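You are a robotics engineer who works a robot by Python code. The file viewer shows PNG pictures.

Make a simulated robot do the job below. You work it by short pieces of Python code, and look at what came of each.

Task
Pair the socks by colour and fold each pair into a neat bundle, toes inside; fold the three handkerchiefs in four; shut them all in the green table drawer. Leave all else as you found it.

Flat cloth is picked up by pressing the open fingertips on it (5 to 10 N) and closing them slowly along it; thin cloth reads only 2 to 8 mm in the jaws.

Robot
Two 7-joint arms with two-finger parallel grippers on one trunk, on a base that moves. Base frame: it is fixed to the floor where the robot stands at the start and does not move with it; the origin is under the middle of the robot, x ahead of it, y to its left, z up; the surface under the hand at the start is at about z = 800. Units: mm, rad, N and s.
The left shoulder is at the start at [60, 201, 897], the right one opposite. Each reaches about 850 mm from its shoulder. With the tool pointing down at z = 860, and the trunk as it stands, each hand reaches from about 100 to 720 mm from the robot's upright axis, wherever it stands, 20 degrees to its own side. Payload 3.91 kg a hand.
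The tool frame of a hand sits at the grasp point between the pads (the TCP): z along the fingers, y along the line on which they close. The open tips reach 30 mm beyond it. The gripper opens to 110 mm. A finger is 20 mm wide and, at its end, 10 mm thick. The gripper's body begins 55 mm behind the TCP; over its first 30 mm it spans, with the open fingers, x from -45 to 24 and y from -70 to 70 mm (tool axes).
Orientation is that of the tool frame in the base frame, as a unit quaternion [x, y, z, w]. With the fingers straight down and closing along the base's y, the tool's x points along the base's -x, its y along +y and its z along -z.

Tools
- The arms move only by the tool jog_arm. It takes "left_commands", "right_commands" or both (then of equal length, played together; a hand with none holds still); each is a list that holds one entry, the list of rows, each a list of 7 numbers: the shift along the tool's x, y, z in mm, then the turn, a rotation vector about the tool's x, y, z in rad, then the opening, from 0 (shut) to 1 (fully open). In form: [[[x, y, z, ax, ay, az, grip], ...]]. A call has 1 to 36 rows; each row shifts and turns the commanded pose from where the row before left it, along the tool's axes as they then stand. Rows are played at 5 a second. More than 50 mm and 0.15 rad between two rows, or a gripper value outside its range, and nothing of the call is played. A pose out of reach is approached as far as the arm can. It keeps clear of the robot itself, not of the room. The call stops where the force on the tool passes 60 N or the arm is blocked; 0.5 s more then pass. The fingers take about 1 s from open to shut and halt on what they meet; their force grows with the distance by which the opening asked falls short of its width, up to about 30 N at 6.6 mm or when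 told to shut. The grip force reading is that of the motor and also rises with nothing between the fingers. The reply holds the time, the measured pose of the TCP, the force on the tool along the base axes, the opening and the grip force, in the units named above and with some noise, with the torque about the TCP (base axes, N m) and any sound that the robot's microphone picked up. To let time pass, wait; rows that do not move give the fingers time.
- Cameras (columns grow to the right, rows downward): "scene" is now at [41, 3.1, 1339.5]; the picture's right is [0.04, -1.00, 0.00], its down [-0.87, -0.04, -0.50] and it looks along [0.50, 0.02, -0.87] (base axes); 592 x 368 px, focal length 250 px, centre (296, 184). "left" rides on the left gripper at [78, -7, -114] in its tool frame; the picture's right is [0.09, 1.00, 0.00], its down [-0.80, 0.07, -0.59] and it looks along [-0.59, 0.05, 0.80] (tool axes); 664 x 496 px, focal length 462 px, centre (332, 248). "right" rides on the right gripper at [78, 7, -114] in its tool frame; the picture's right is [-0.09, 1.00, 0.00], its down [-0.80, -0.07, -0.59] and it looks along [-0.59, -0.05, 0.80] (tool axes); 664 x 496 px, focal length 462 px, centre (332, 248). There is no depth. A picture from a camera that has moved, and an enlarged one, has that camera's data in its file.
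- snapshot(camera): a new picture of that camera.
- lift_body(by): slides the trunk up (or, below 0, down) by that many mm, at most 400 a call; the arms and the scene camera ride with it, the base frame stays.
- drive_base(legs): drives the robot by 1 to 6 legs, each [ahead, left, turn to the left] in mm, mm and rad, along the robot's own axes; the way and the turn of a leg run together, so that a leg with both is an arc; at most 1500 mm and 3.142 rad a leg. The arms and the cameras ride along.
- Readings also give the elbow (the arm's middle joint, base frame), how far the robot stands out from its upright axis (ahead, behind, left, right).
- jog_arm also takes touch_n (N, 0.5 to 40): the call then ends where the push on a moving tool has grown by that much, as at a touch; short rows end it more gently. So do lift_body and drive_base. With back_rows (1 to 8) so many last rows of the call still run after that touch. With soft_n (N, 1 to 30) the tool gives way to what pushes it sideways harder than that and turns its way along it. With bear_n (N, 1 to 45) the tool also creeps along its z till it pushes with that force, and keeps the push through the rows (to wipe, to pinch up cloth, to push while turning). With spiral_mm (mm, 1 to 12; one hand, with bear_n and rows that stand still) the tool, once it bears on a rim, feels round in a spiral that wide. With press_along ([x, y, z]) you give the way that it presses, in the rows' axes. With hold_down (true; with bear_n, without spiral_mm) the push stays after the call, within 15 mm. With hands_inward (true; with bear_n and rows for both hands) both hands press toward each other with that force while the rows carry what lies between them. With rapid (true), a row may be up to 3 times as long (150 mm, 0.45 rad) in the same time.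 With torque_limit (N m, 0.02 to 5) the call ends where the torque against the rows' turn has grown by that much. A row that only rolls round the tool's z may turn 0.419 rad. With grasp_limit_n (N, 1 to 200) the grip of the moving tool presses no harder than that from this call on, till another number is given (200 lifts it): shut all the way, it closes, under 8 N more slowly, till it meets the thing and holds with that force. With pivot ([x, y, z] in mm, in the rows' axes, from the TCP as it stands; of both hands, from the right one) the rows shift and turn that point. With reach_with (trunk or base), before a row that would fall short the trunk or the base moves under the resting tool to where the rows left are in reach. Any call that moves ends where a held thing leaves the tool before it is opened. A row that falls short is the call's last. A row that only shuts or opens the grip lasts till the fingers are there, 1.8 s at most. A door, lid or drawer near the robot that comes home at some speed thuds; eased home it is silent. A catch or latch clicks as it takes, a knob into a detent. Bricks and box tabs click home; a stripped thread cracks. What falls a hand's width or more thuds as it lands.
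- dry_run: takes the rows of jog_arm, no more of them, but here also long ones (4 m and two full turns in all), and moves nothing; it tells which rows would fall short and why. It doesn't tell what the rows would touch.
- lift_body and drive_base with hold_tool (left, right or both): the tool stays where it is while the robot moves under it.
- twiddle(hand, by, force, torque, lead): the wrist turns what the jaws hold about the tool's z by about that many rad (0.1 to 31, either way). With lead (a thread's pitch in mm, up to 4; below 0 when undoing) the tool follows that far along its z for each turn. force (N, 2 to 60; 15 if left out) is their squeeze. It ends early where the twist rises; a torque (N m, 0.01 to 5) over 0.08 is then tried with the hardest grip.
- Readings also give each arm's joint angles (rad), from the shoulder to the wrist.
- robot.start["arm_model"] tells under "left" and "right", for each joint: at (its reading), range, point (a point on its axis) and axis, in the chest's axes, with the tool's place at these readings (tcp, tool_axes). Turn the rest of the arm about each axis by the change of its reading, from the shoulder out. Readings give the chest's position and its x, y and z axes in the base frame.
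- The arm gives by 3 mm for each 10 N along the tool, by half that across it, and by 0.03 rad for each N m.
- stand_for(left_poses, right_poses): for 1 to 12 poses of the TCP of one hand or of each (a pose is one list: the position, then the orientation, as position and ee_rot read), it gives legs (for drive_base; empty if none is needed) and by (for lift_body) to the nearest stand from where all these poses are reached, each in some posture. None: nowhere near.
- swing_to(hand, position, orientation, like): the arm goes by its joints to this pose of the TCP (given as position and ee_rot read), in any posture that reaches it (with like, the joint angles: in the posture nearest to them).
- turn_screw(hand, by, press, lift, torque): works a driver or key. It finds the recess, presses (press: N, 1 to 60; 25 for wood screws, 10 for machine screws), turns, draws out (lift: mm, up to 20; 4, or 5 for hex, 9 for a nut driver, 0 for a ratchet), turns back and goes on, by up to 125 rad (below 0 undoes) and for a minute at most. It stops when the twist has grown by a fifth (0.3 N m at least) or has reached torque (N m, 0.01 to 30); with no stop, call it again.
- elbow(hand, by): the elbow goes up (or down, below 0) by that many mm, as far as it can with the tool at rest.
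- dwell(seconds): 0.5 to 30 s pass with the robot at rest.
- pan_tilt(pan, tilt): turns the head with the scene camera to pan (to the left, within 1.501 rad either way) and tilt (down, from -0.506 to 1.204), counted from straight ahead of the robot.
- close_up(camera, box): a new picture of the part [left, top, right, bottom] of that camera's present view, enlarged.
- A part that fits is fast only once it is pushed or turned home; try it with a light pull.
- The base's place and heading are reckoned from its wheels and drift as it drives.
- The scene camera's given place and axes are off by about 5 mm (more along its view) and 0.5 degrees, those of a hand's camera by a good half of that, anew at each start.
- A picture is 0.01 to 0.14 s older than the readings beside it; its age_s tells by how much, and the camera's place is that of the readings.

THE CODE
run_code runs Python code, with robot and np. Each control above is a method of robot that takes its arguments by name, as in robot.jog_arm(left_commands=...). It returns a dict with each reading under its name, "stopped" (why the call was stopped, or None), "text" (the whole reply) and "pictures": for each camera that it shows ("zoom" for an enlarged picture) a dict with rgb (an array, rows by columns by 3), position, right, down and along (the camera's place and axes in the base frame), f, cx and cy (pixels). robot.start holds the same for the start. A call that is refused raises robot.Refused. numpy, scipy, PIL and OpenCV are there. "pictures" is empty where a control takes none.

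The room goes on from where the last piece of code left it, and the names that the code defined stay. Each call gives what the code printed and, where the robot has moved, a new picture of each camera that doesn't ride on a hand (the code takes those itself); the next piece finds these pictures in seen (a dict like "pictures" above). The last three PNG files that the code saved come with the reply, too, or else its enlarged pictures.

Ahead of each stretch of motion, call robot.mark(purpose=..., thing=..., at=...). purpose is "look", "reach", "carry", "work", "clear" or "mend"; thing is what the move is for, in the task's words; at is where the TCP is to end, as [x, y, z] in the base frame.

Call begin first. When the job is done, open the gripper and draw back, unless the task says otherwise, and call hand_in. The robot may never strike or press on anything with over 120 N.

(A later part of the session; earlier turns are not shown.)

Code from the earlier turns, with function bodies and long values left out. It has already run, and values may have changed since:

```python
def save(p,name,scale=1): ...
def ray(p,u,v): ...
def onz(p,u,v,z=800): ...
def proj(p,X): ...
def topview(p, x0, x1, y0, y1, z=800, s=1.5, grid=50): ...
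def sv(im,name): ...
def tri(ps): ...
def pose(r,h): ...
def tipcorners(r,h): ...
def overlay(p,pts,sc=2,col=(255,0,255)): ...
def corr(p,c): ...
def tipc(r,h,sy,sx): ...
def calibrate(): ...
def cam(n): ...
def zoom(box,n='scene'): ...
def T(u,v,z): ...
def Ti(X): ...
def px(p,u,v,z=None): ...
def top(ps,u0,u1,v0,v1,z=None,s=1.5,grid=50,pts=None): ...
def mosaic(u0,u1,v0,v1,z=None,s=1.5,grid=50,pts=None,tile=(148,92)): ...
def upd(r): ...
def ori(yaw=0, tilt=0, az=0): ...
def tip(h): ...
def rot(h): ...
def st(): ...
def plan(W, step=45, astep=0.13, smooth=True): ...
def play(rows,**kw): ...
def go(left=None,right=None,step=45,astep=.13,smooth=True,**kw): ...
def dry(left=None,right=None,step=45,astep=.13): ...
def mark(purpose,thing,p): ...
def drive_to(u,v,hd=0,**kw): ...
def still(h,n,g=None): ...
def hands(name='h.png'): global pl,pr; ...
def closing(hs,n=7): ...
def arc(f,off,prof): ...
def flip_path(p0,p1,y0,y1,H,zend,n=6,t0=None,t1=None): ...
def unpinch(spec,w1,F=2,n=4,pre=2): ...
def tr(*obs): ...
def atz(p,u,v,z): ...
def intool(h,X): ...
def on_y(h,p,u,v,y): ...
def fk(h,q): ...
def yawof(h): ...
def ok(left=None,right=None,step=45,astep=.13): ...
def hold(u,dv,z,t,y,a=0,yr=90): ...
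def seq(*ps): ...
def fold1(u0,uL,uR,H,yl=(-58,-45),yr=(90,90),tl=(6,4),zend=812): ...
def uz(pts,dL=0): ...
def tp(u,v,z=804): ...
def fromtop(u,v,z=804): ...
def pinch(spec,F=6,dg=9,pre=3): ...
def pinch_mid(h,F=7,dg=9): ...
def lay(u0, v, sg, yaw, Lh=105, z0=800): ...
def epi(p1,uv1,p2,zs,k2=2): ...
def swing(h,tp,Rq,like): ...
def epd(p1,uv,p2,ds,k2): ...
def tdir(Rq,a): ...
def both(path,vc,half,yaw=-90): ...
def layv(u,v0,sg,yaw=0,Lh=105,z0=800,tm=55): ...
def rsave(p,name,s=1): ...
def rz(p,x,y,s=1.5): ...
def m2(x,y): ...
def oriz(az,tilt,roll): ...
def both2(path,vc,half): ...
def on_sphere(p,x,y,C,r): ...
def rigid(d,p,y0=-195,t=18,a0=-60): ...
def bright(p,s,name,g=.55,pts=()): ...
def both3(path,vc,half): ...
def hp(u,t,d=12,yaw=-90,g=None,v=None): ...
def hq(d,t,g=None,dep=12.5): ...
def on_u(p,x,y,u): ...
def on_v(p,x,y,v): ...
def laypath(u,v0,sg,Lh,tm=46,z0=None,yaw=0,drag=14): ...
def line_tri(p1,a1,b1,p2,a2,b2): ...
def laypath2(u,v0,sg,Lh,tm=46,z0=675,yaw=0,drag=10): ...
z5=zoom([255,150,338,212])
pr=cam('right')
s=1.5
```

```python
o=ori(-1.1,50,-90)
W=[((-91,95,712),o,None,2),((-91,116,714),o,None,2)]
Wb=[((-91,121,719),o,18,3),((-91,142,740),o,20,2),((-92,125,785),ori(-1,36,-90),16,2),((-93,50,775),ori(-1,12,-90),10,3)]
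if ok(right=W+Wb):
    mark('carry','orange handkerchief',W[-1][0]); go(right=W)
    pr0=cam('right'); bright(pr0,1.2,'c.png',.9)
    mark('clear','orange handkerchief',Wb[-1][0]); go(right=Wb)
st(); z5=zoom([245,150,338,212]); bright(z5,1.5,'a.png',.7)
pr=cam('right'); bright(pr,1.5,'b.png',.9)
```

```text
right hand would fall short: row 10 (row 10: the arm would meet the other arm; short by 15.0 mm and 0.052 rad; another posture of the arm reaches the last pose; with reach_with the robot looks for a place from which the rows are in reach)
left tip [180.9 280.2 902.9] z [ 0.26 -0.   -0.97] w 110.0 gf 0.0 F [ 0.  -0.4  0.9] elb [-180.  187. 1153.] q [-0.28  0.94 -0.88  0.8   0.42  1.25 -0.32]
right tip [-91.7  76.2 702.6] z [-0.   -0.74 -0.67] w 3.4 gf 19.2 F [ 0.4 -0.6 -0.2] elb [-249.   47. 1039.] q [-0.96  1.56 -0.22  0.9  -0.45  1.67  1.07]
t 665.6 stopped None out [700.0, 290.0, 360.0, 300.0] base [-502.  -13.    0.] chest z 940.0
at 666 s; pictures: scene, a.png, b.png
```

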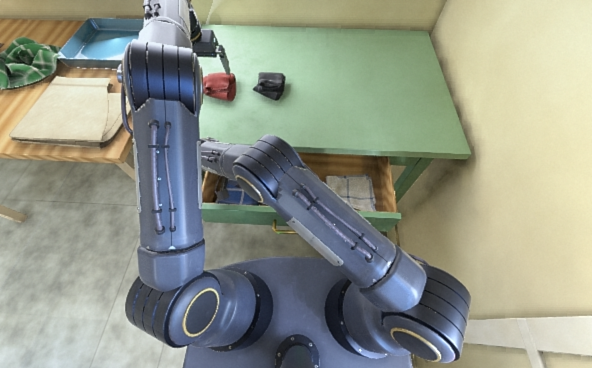

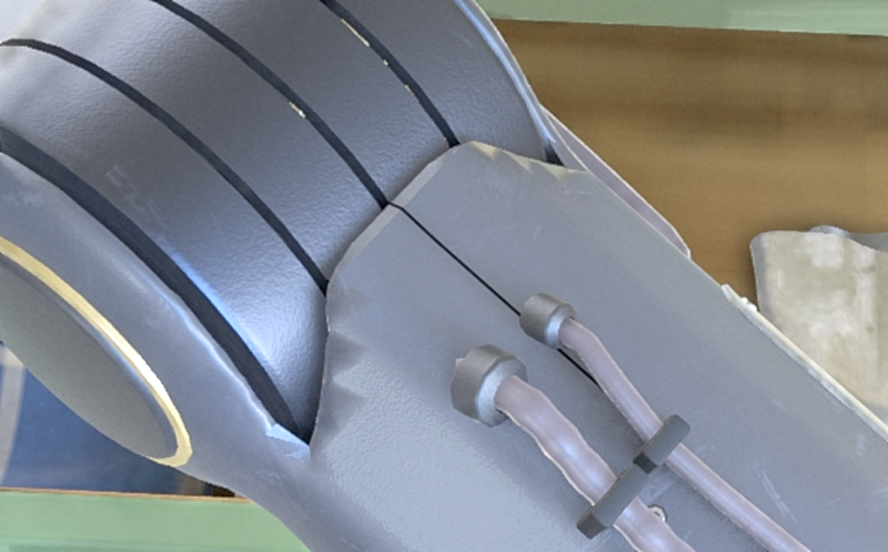

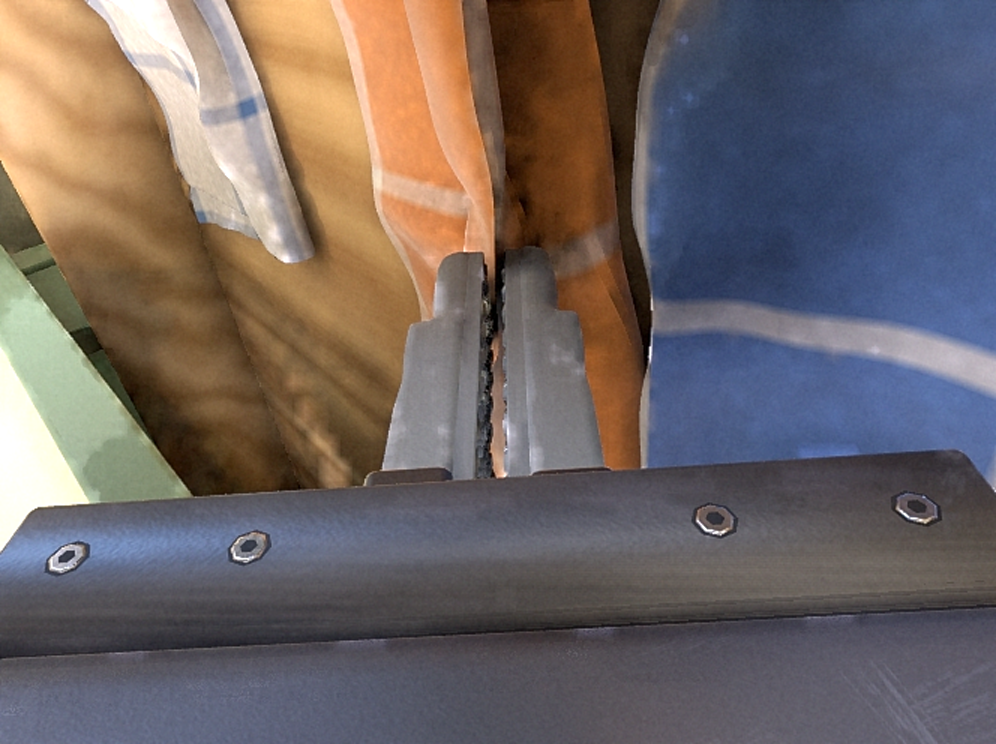

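```python
o=ori(-1.1,44,-90)
W=[((-91,95,711),ori(-1.1,46,-90),None,2),((-91,115,714),o,None,2)]
Wb=[((-91,119,718),o,18,3),((-91,134,738),ori(-1.1,38,-90),20,2),((-92,112,768),ori(-1,24,-90),16,2),((-93,45,765),ori(-1,6,-90),10,3)]
if ok(right=W+Wb):
    mark('carry','orange handkerchief',W[-1][0]); go(right=W)
    pr0=cam('right'); bright(pr0,1.5,'c.png',.9)
st()
```

```text
left tip [180.9 280.2 902.9] z [ 0.26 -0.   -0.97] w 110.0 gf 0.1 F [ 0.  -0.4  0.9] elb [-180.  187. 1153.] q [-0.28  0.94 -0.88  0.8   0.42  1.25 -0.32]
right tip [-91.4 116.2 713.8] z [ 0.   -0.7  -0.72] w 3.4 gf 19.4 F [ 0.6 -0.4  0. ] elb [-253.   54. 1029.] q [-0.98  1.6  -0.2   0.75 -0.42  1.74  1.04]
t 666.8 stopped None out [700.0, 290.0, 360.0, 300.0] base [-502.  -13.    0.] chest z 939.9
at 667 s; pictures: scene, c.png
```

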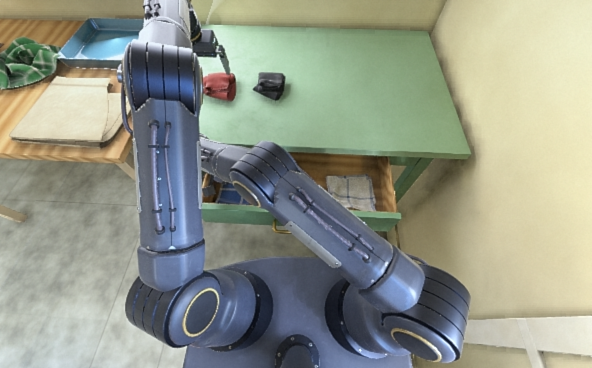

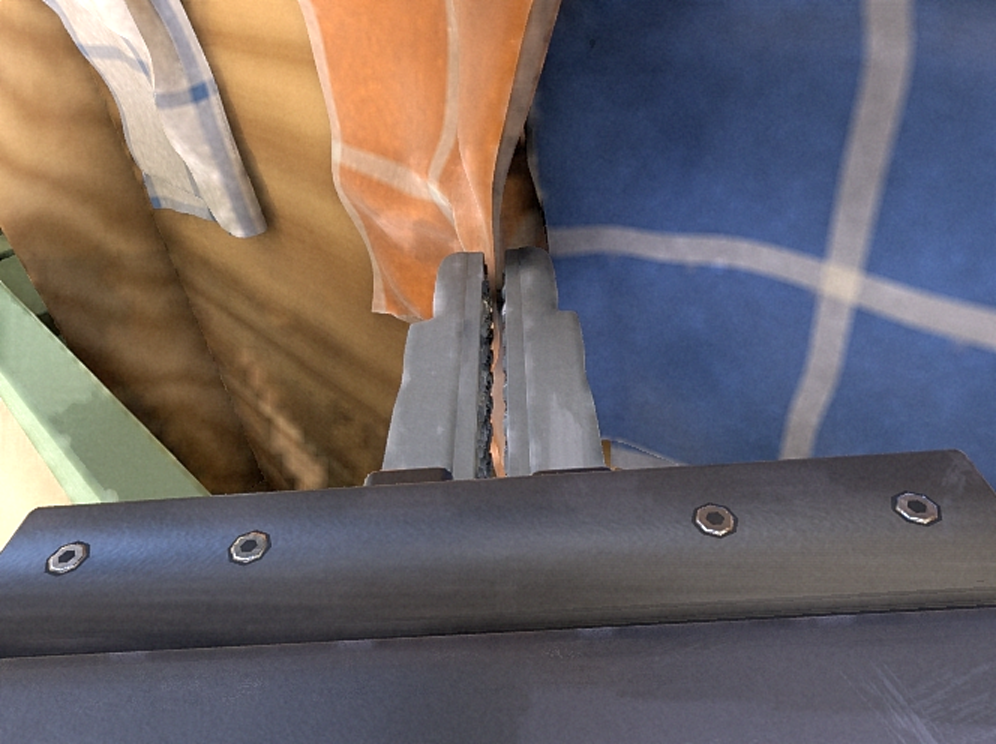

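```python
mark('clear','orange handkerchief',Wb[-1][0]); go(right=Wb)
st(); z5=zoom([235,150,338,212]); bright(z5,1.5,'a.png',.7)
pr=cam('right'); bright(pr,1.5,'b.png',.9)
sv(top([pr],-200,20,-110,200,680,3,20),'c.png')
```

```text
left tip [180.8 280.  903. ] z [ 0.26 -0.   -0.97] w 110.0 gf 0.1 F [ 0.  -0.3  0.9] elb [-180.  188. 1153.] q [-0.28  0.94 -0.88  0.8   0.42  1.25 -0.32]
right tip [-92.8  43.8 765.4] z [ 0.01 -0.1  -0.99] w 10.6 gf 0.1 F [ 0.7  0.2 -0.1] elb [-250. -116. 1201.] q [-0.75  0.89 -0.1   1.62 -0.34  0.94  0.94]
t 669.9 stopped None out [700.0, 290.0, 360.0, 300.0] base [-502.  -13.    0.] chest z 939.9
at 670 s; pictures: scene, a.png, b.png, c.png
```

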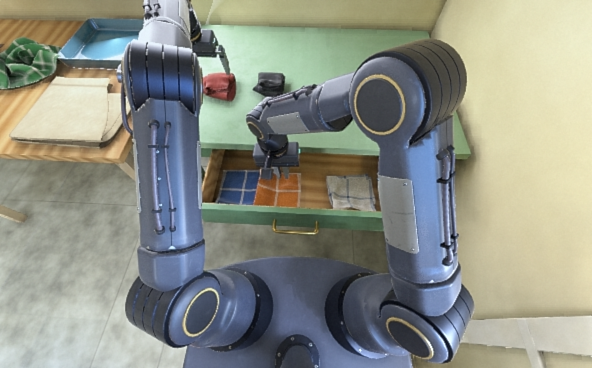

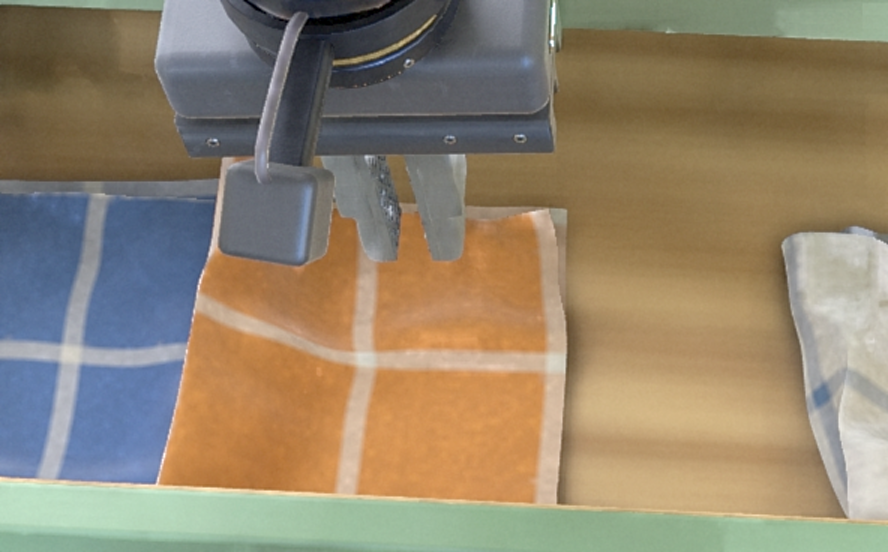

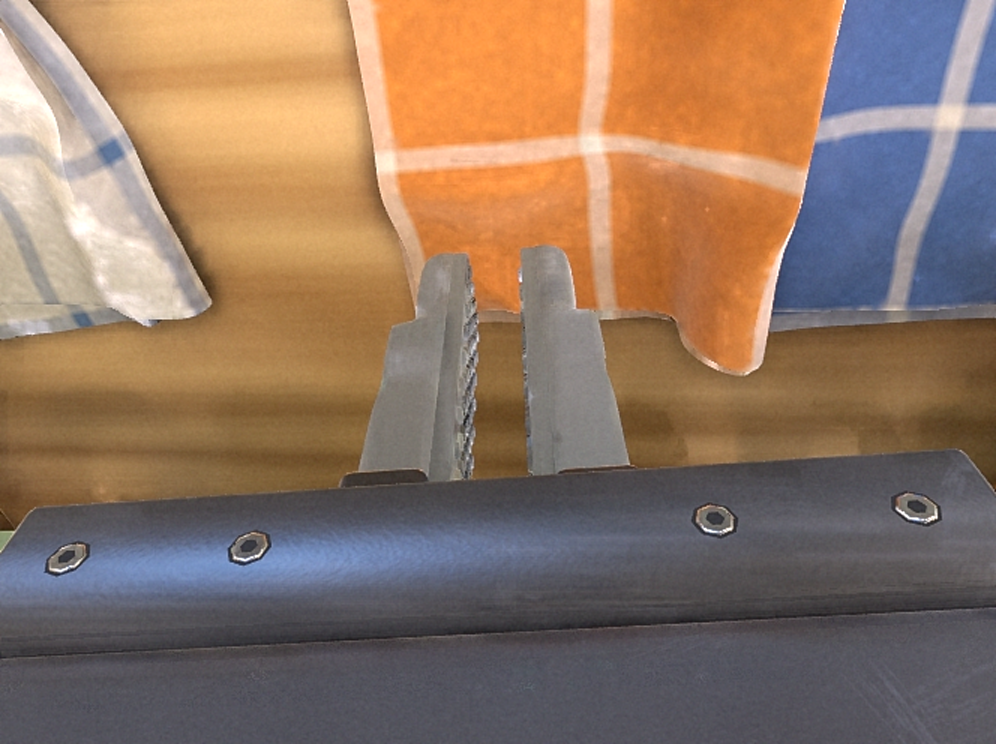

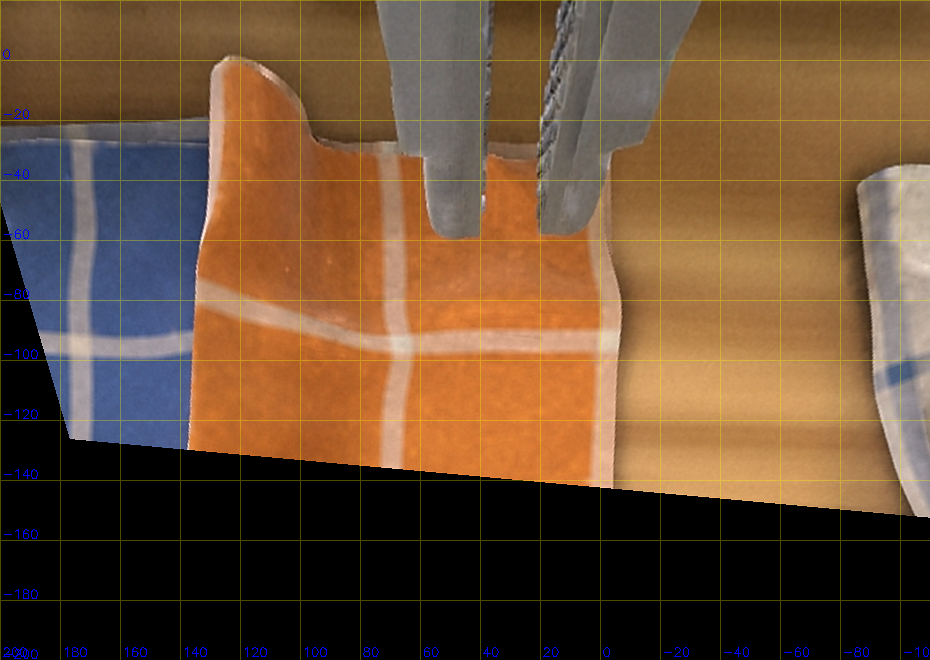

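```python
o=ori(-1.1,5,-90)
W=[((-96,26,720),o,6,2),((-96,24,692),o,6,2)]
if ok(right=W+[((-96,24,676),o,6),((-97,-36,676),o,6)]):
    mark('work','orange handkerchief',(-97,-36,676))
    go(right=W)
    go(right=[((-96,24,670),o,6,6)],touch_n=3)
    p=tip('right'); print(p)
    rows=plan({'right':[(p+[-1.2,-60,0],None,None,6)]})
    pa=rot('right').inv().apply([0,0,-1])
    play(rows,bear_n=4,press_along=[float(x) for x in pa])
st(); pr=cam('right'); bright(pr,1.5,'b.png',.9); z5=zoom([235,150,338,212]); bright(z5,1.5,'a.png',.7)
```

```text
STOP stopped in row 6 (right hand): the force on the tool changed by as much as was asked; the commanded pose now lies on the row's line, as far along as the tool got
[-96.36206886  24.23416839 673.40146788]
left tip [180.9 279.9 903. ] z [ 0.26 -0.   -0.97] w 110.0 gf 0.0 F [ 0.  -0.3  0.9] elb [-180.  188. 1153.] q [-0.28  0.94 -0.88  0.8   0.42  1.25 -0.32]
right tip [-97.  -34.8 673.4] z [-0.   -0.08 -1.  ] w 6.1 gf 0.7 F [0.7 1.9 4.9] elb [-214. -130. 1176.] q [-0.61  0.96 -0.18  1.83 -0.41  0.6   0.88]
t 674.7 stopped None out [700.0, 290.0, 360.0, 300.0] base [-502.  -13.    0.] chest z 940.0
at 675 s; pictures: scene, b.png, a.png
```

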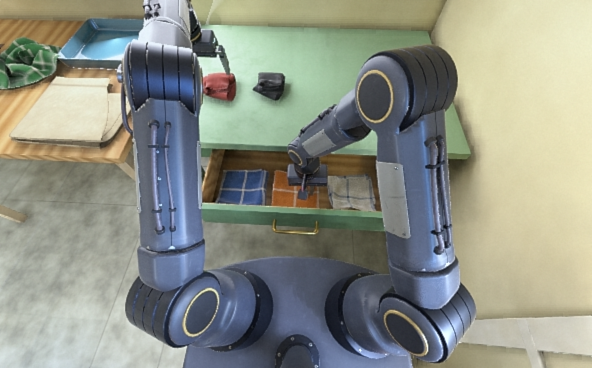

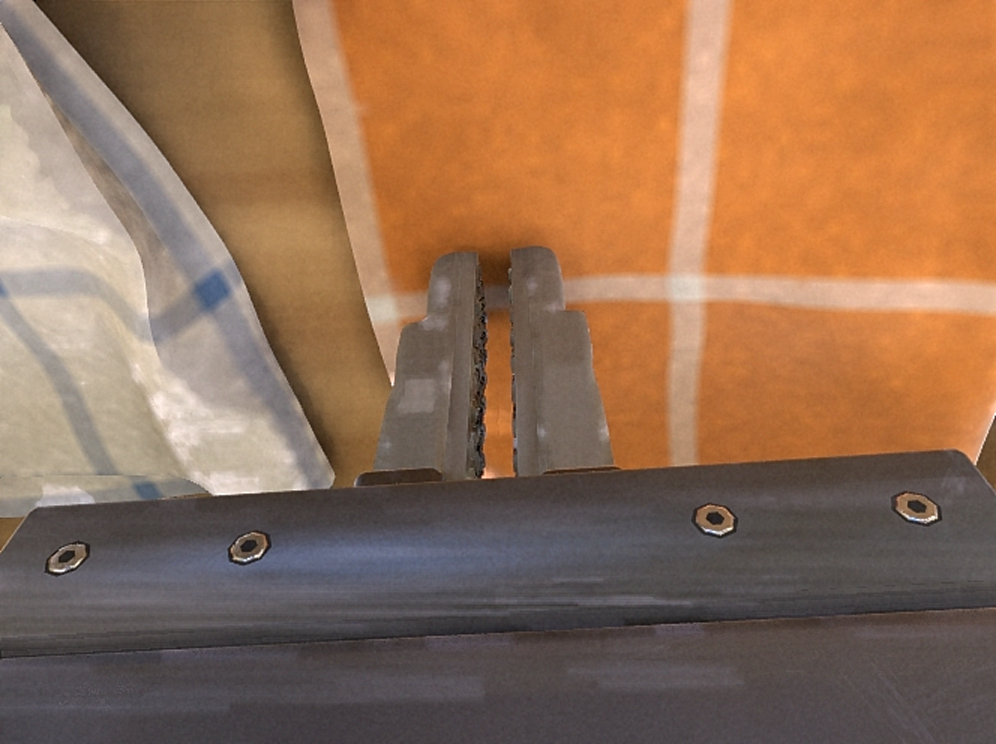

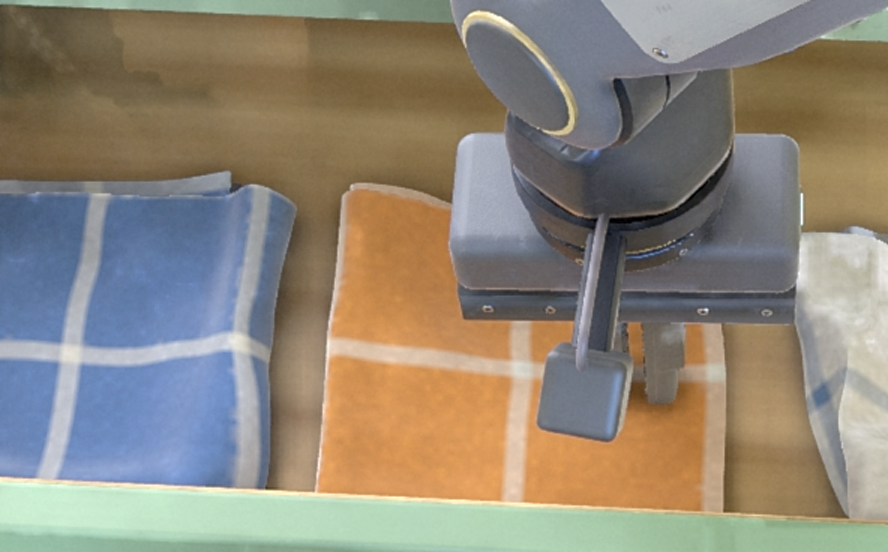

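```python
z6=zoom([190,0,490,230],'left'); bright(z6,1.5,'a.png',.9)
z7=zoom([195,62,250,108]); bright(z7,1.5,'b.png',.9)
```

```text
at 675 s; pictures: a.png, b.png
```

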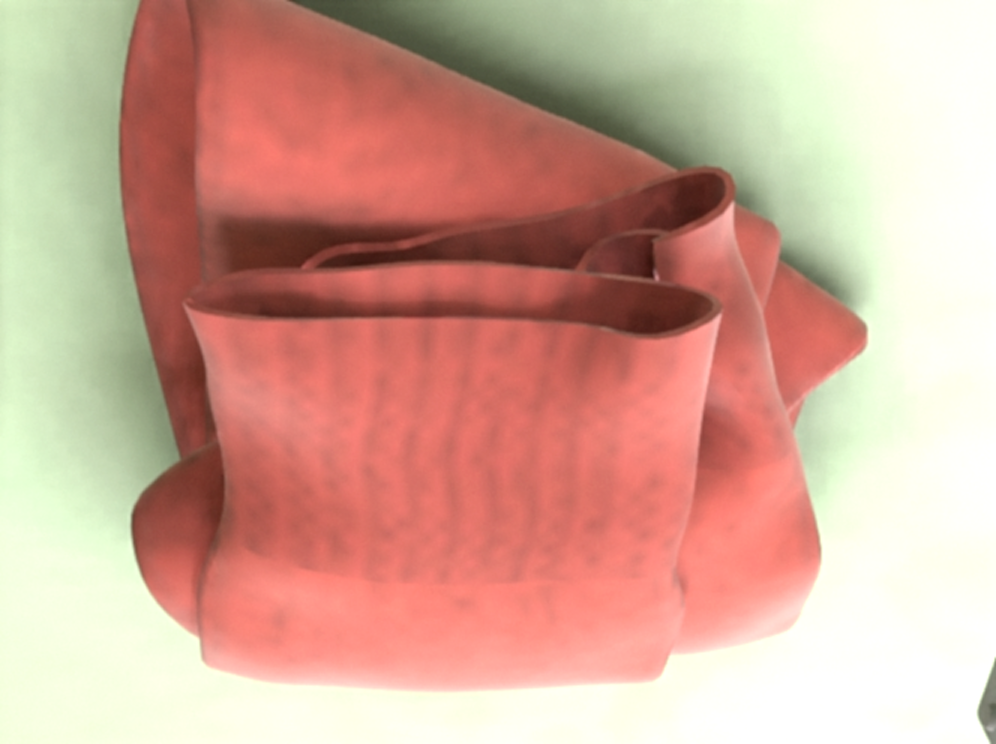

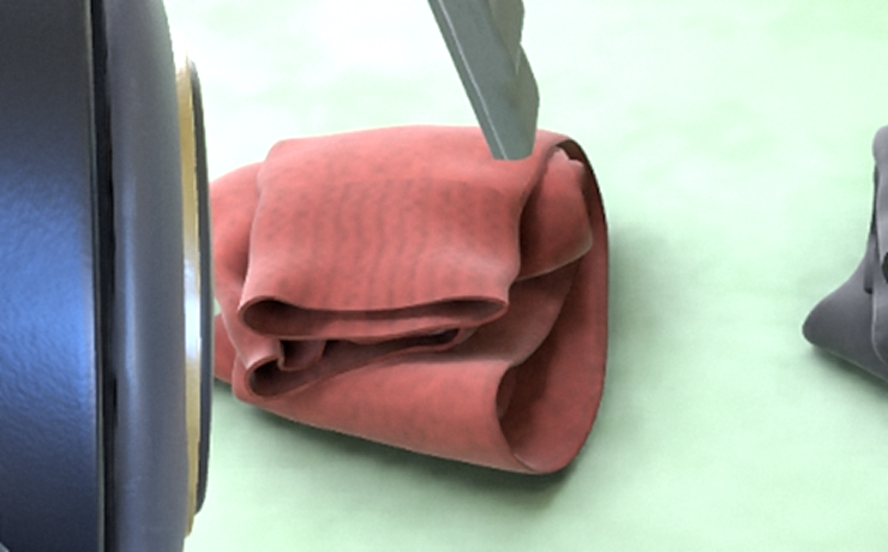

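```python
s=1.5
for n,a,b in [('cuff R',(508,303),(186,303)),('cuff L',(239,312),(721,308)),('cuff2 L',(245,380),(733,180)),('toe tip R',(592,243),(133,520))]:
    print(n,tr((z7,a[0]/s,a[1]/s),(z6,b[0]/s,b[1]/s)))
sv(np.hstack([top([z6],140,300,200,360,z,3.5,10) for z in (803,830)]),'a.png')
```

```text
cuff R (array([195.7, 238.8, 836.9]), [array([-0.2,  0.3]), array([-0.4,  0.6])])
cuff L (array([189.2, 311.1, 837.1]), [array([-1.5,  0.8]), array([-3.2,  1.7])])
cuff2 L (array([177.9, 311.3, 824.1]), [array([-1.7,  0.7]), array([-3.4,  1.6])])
toe tip R (array([245.1, 225.9, 821.3]), [array([ 2.5, -8. ]), array([  5.5, -12.3])])
at 675 s; pictures: a.png
```

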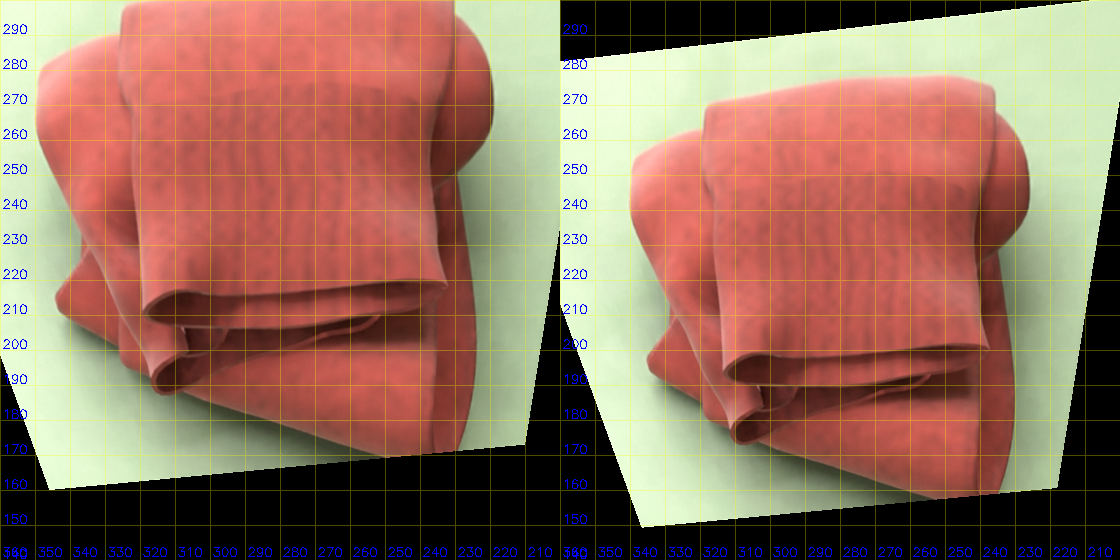

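```python
WR=[((-97,-35,740),ori(-1,4,-90),8,2),((-92,-70,850),ori(-3,2,-90),25),((-50,-220,915),ori(-12,0,0),45),((-10,-340,930),ori(-20,0,0),60)]
WL=[((190,281,896),ori(0,15,0),110),((202,283,884),ori(0,15,0),110),((214,285,868),ori(0,15,0),110),((220,286,850),ori(0,15,0),110)]
if ok(left=WL,right=WR):
    mark('reach','red socks',(220,286,850))
    go(left=WL,right=WR)
st(); pl=cam('left'); bright(pl,1.5,'a.png',.9); z5=zoom([205,140,395,225]); bright(z5,1.5,'b.png',.8)
```

```text
left tip [219.9 285.2 850.5] z [ 0.26  0.   -0.97] w 110.0 gf 0.0 F [-0.1 -0.3  0.8] elb [-144.  201. 1098.] q [-0.14  1.1  -0.82  0.59  0.45  1.26 -0.29]
right tip [  -9.7 -338.7  930.2] z [-0. -0. -1.] w 60.0 gf 0.1 F [ 0.8  0.1 -0.4] elb [-314. -304. 1239.] q [-0.13  0.39 -0.32  1.38 -0.23  1.33  0.23]
t 678.3 stopped None out [740.0, 290.0, 370.0, 390.0] base [-502.  -13.    0.] chest z 939.9
at 678 s; pictures: scene, a.png, b.png
```

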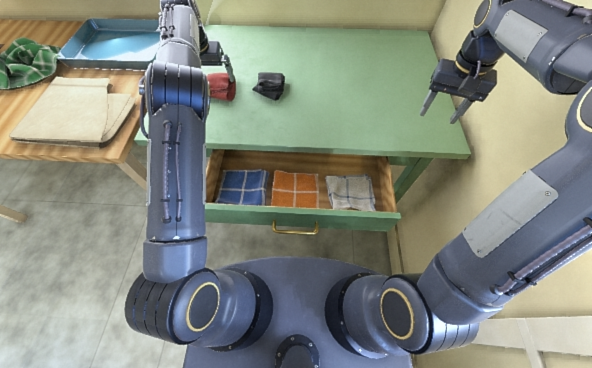

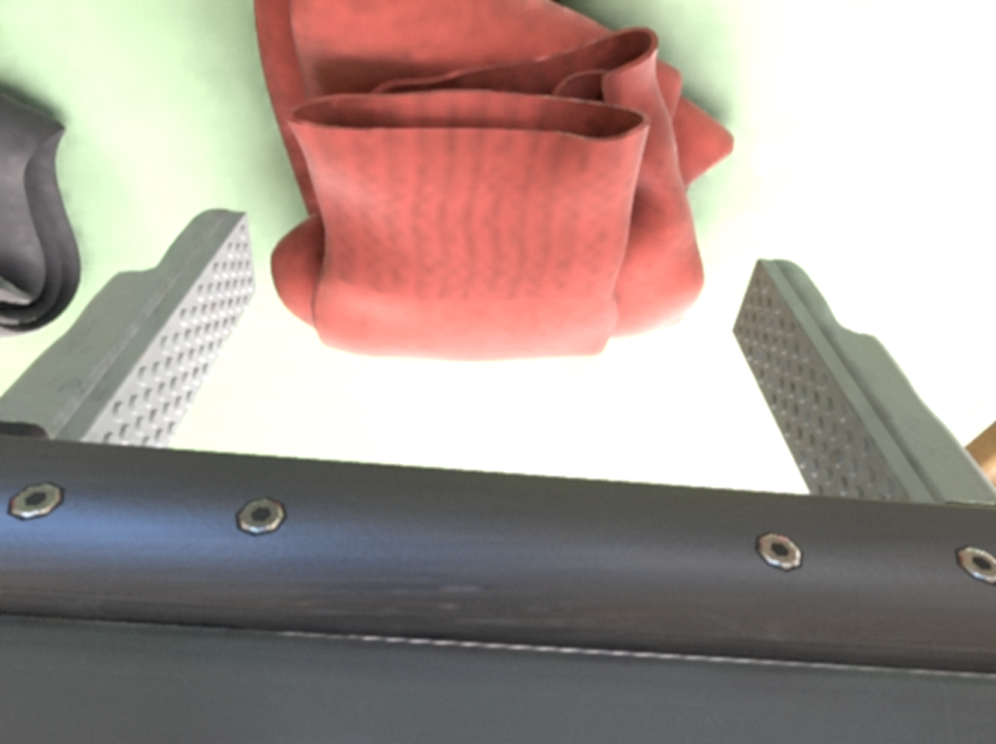

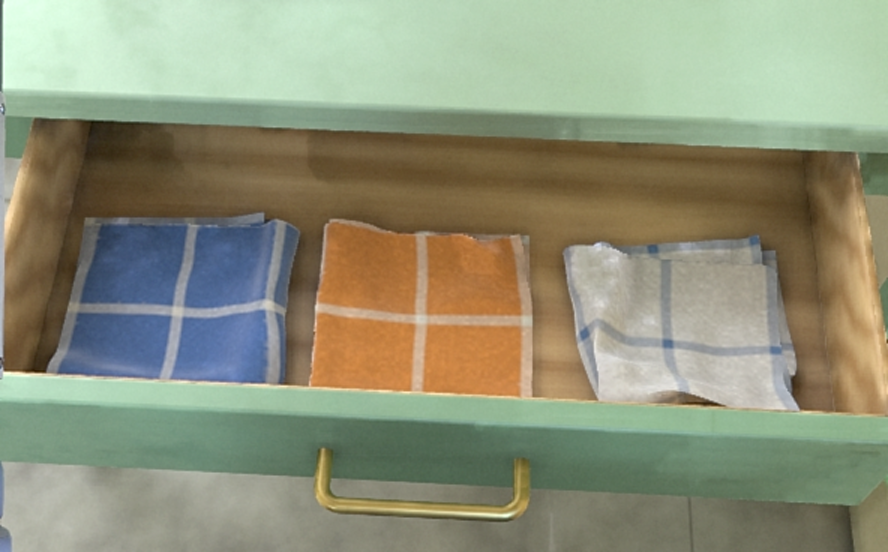

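```python
o=ori(0,15,0)
W=[((226,284,826),o,110,2),((230,280,812),o,110,1),((232,280,805),o,110,1)]
if ok(left=W):
    mark('reach','red socks',(232,280,805))
    go(left=W); pl0=cam('left'); bright(pl0,1.2,'c.png',.9); st()
    play({'left':[still('left',1,g)[0] for g in (100,90,80,72)]},grasp_limit_n=200)
st(); pl=cam('left'); bright(pl,1.5,'a.png',.9); z7=zoom([195,55,255,108]); bright(z7,1.5,'b.png',.9)
```

```text
left tip [232.6 280.  805.3] z [ 0.26  0.   -0.97] w 110.0 gf 0.0 F [-0.4 -0.2  2.1] elb [-131.  202. 1070.] q [-0.11  1.19 -0.8   0.56  0.46  1.2  -0.27]
right tip [  -9.8 -338.7  930.2] z [-0. -0. -1.] w 60.0 gf 0.0 F [ 0.9  0.1 -0.3] elb [-314. -304. 1240.] q [-0.13  0.39 -0.32  1.38 -0.23  1.33  0.23]
t 679.5 stopped None out [760.0, 290.0, 360.0, 390.0] base [-502.  -13.    0.] chest z 940.0
left tip [232.2 280.1 805.2] z [ 0.26  0.   -0.97] w 72.5 gf 0.0 F [ 0.1 -0.3  3.6] elb [-131.  202. 1071.] q [-0.11  1.19 -0.8   0.56  0.46  1.2  -0.27]
right tip [  -9.7 -338.7  930.1] z [-0. -0. -1.] w 60.0 gf 0.2 F [ 1.   0.2 -0.3] elb [-314. -304. 1239.] q [-0.13  0.39 -0.32  1.38 -0.23  1.33  0.23]
t 691.8 stopped None out [760.0, 290.0, 350.0, 390.0] base [-502.  -13.    0.] chest z 939.9
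at 692 s; pictures: scene, c.png, a.png, b.png
```

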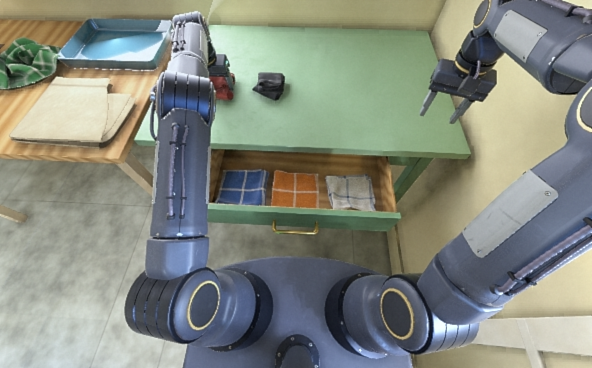

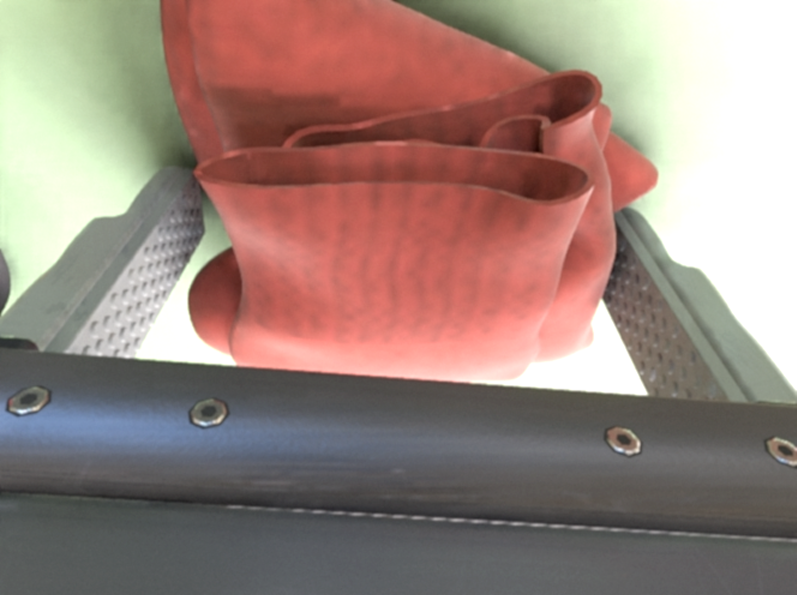

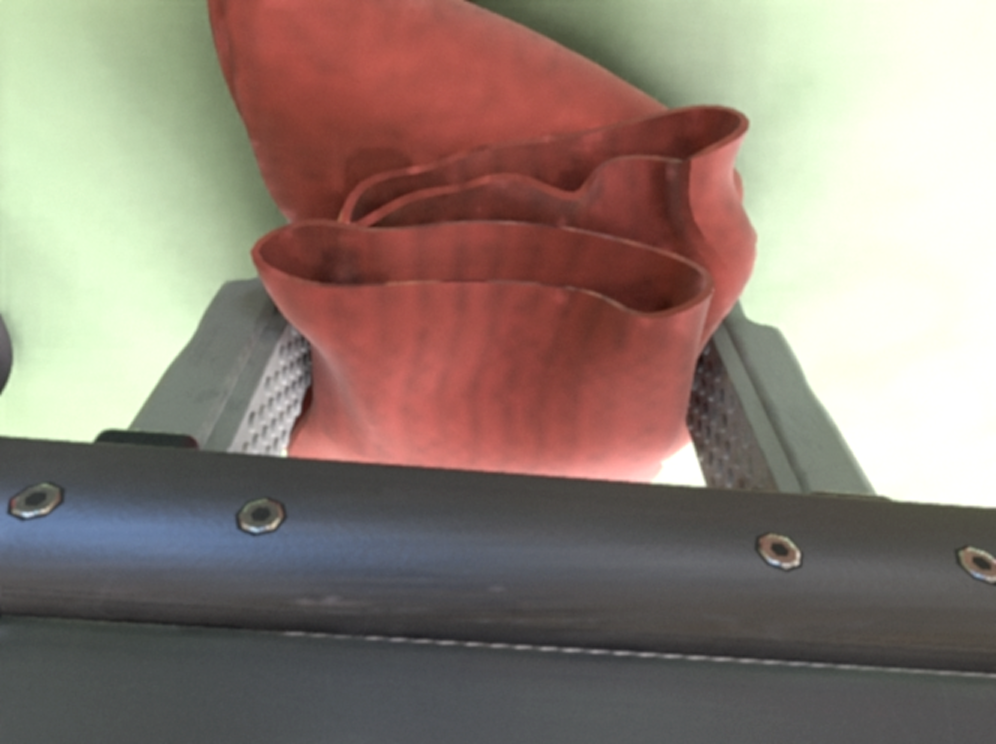

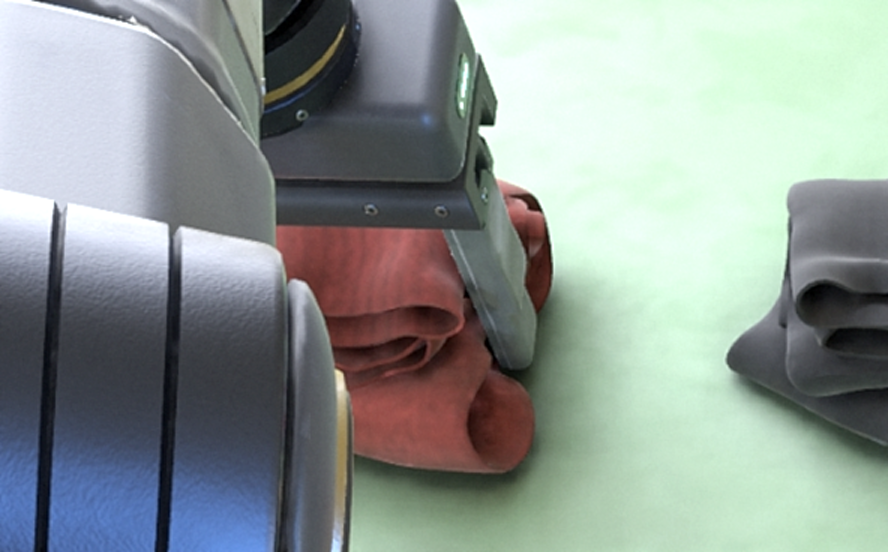

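```python
mark('carry','red socks',(226,280,832))
go(left=[((232,280,805.6),None,56,3),((232,280,806),None,56,1),((226,280,832),None,56,3)])
st(); pl=cam('left'); bright(pl,1.5,'a.png',.9); z7=zoom([195,55,255,108]); bright(z7,1.5,'b.png',.9)
```

```text
left tip [225.8 280.1 831.7] z [ 0.26  0.   -0.97] w 57.2 gf 0.6 F [ 0.1 -0.4  0.7] elb [-138.  200. 1089.] q [-0.14  1.13 -0.8   0.59  0.44  1.22 -0.28]
right tip [  -9.7 -338.8  930.2] z [-0. -0. -1.] w 60.0 gf 0.1 F [ 1.   0.2 -0.3] elb [-314. -304. 1239.] q [-0.13  0.39 -0.32  1.38 -0.23  1.33  0.23]
t 695.0 stopped None out [750.0, 290.0, 350.0, 390.0] base [-502.  -13.    0.] chest z 939.9
at 695 s; pictures: scene, a.png, b.png
```

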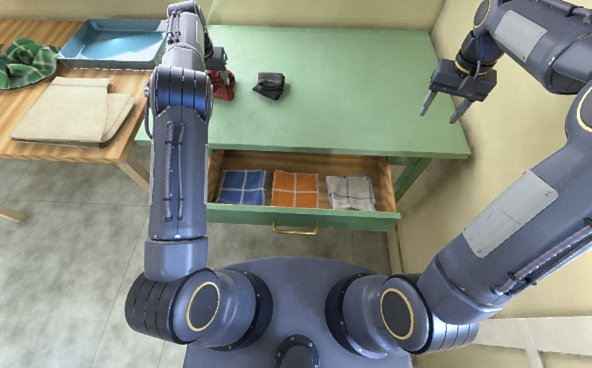

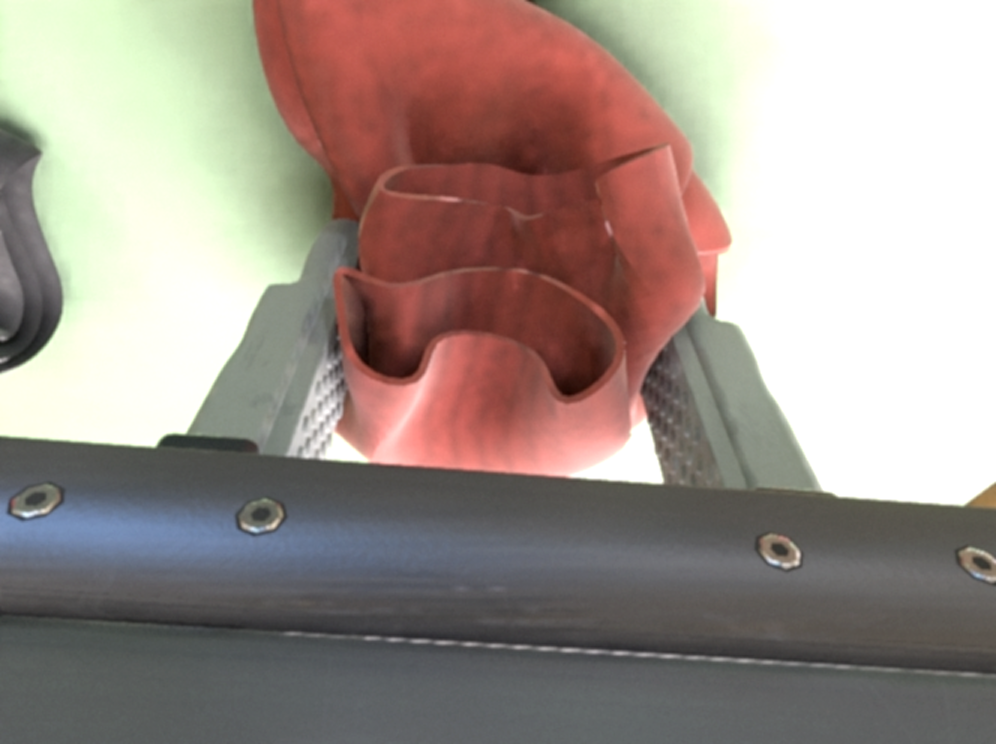

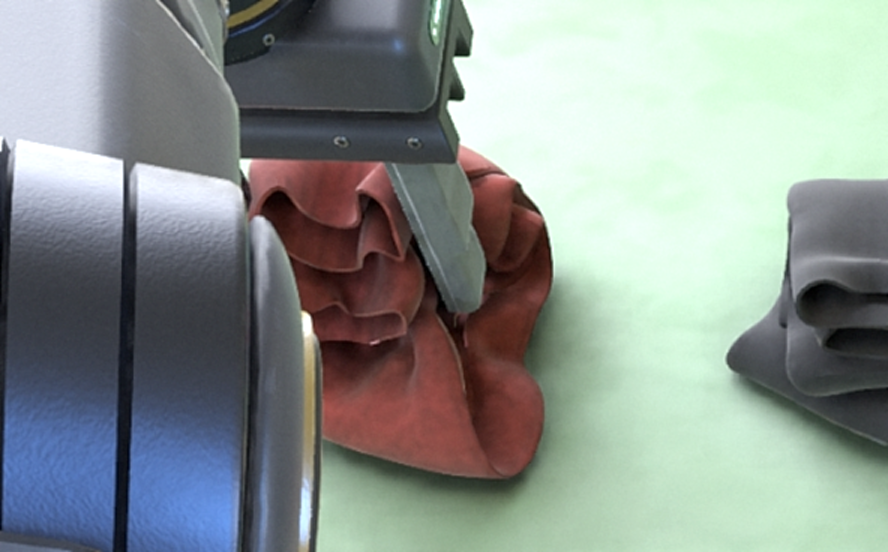

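```python
z7=zoom([208,68,244,104]); bright(z7,1.5,'b.png',.6); z6=zoom([150,0,520,330],'left'); bright(z6,1.5,'a.png',.7)
```

```text
at 696 s; pictures: b.png, a.png
```

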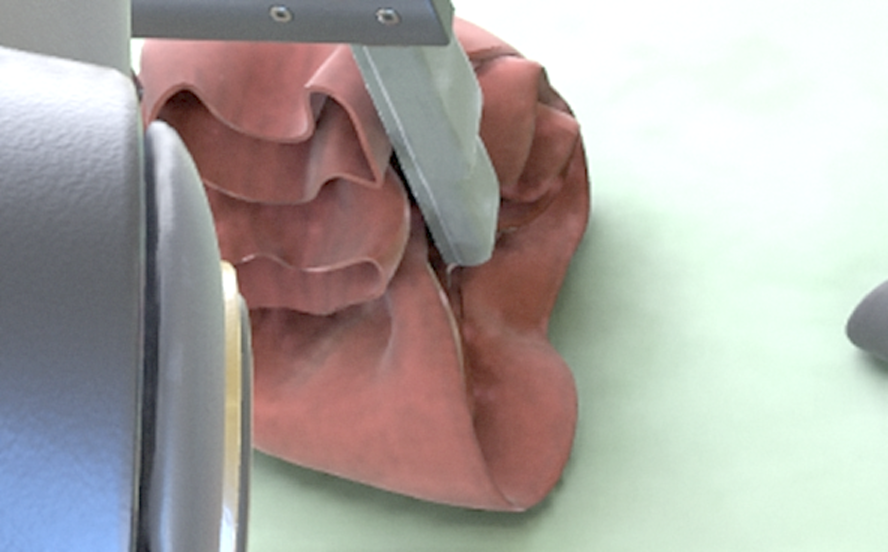

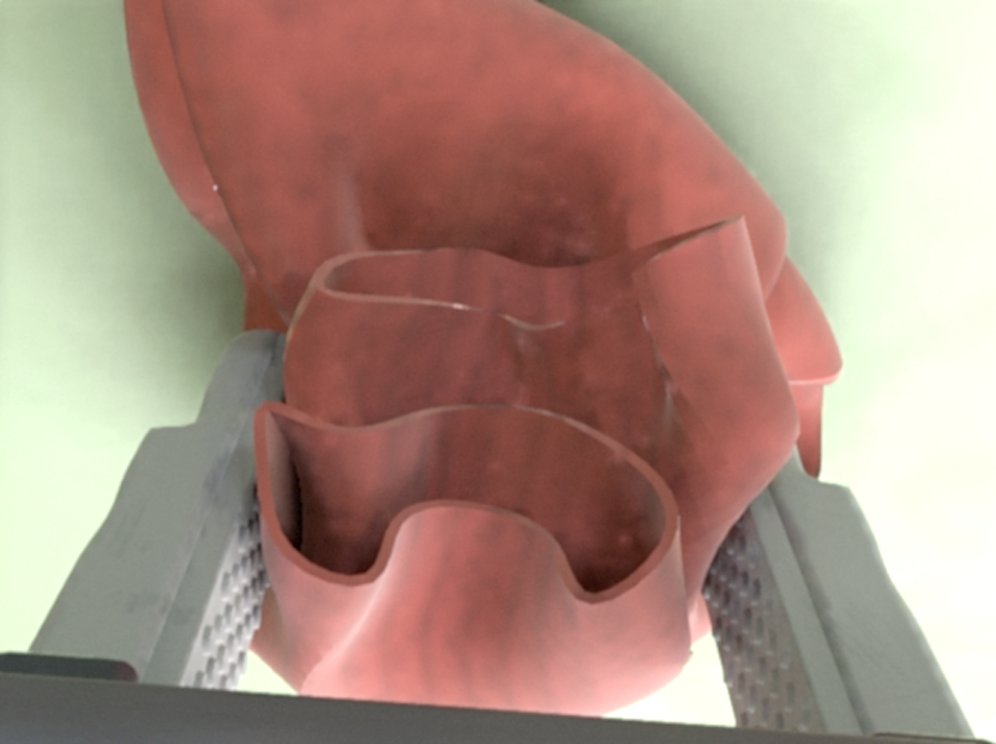

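```python
mark('carry','red socks',(190,270,885))
go(left=[((225,280,835),None,51,2),((215,278,860),None,51,3),((190,270,885),ori(0,13,0),51,3)])
st(); pl=cam('left'); bright(pl,1.5,'a.png',.9); z7=zoom([195,50,265,112]); bright(z7,1.5,'b.png',.8)
```

```text
left tip [190.3 269.9 884.8] z [ 0.22 -0.   -0.97] w 51.4 gf 0.0 F [ 0.1 -0.4  0.6] elb [-165.  186. 1133.] q [-0.25  1.01 -0.87  0.72  0.44  1.3  -0.28]
right tip [  -9.6 -338.8  930.1] z [-0. -0. -1.] w 60.0 gf 0.0 F [0.9 0.4 0. ] elb [-314. -304. 1239.] q [-0.13  0.39 -0.32  1.38 -0.23  1.33  0.23]
t 698.0 stopped None out [720.0, 290.0, 340.0, 390.0] base [-502.  -13.    0.] chest z 939.9
at 698 s; pictures: scene, a.png, b.png
```

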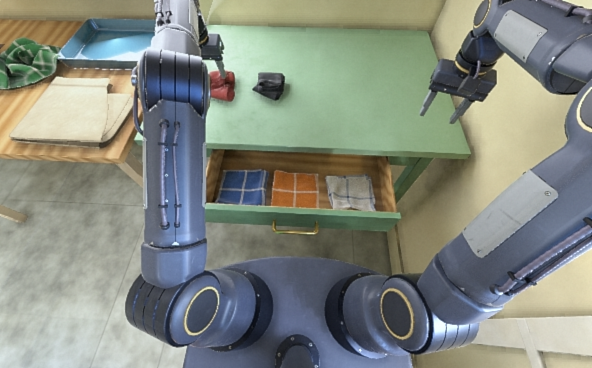

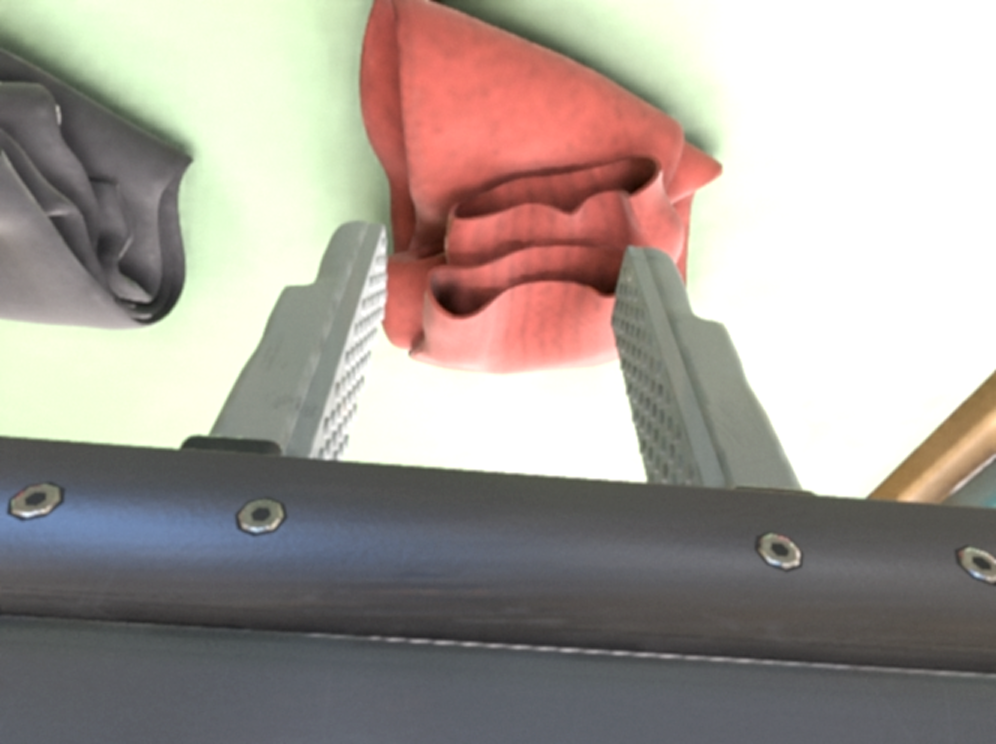

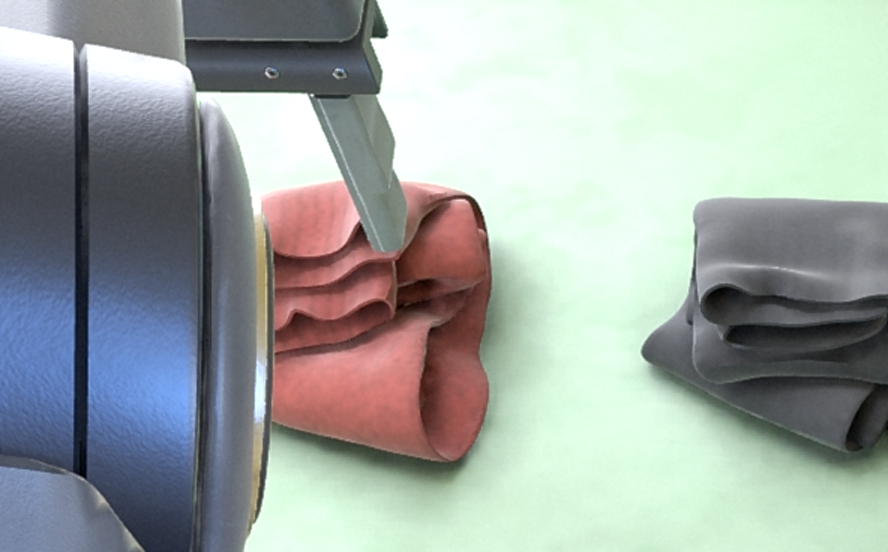

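```python
z6=zoom([200,0,520,270],'left'); bright(z6,1.5,'a.png',.8)
z7=zoom([203,62,247,106]); bright(z7,1.5,'b.png',.7)
for t in (62,70):
  for v in (120,60):
    W=[((-60,-120,900),ori(-55,30,0),70),((-70,v,845),ori(-90,t,0),70),((-7,v,809),ori(-90,t,0),70),((-30,v,870),ori(-90,t-8,0),20),((-70,v,860),ori(-45,52,45),20),((-80,150,790),ori(0,48,90),20),((-80,150,707),ori(0,50,90),20)]
    print(t,v,ok(right=W))
```

```text
right hand would fall short: row 11, 12, 13, 14, 15, 16 (row 11: the arm would meet the robot's body; short by 7.0 mm and 0.017 rad; another posture of the arm reaches the last pose; with reach_with the robot looks for a place from which the rows are in reach)
62 120 False
right hand would fall short: row 11, 12, 13, 14, 15, 16 (row 11: the arm would meet the robot's body; short by 7.0 mm and 0.017 rad; another posture of the arm reaches the last pose; with reach_with the robot looks for a place from which the rows are in reach)
62 60 False
right hand would fall short: row 12, 13, 14, 15 (row 12: joint 6, 7 at its end (1 is at the shoulder); short by 25.0 mm and 0.087 rad; another posture of the arm reaches the last pose; with reach_with the robot looks for a place from which the rows are in reach)
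70 120 False
right hand would fall short: row 12, 13, 14, 15 (row 12: joint 6, 7 at its end (1 is at the shoulder); short by 16.0 mm and 0.07 rad; another posture of the arm reaches the last pose; with reach_with the robot looks for a place from which the rows are in reach)
70 60 False
at 698 s; pictures: scene, a.png, b.png
```

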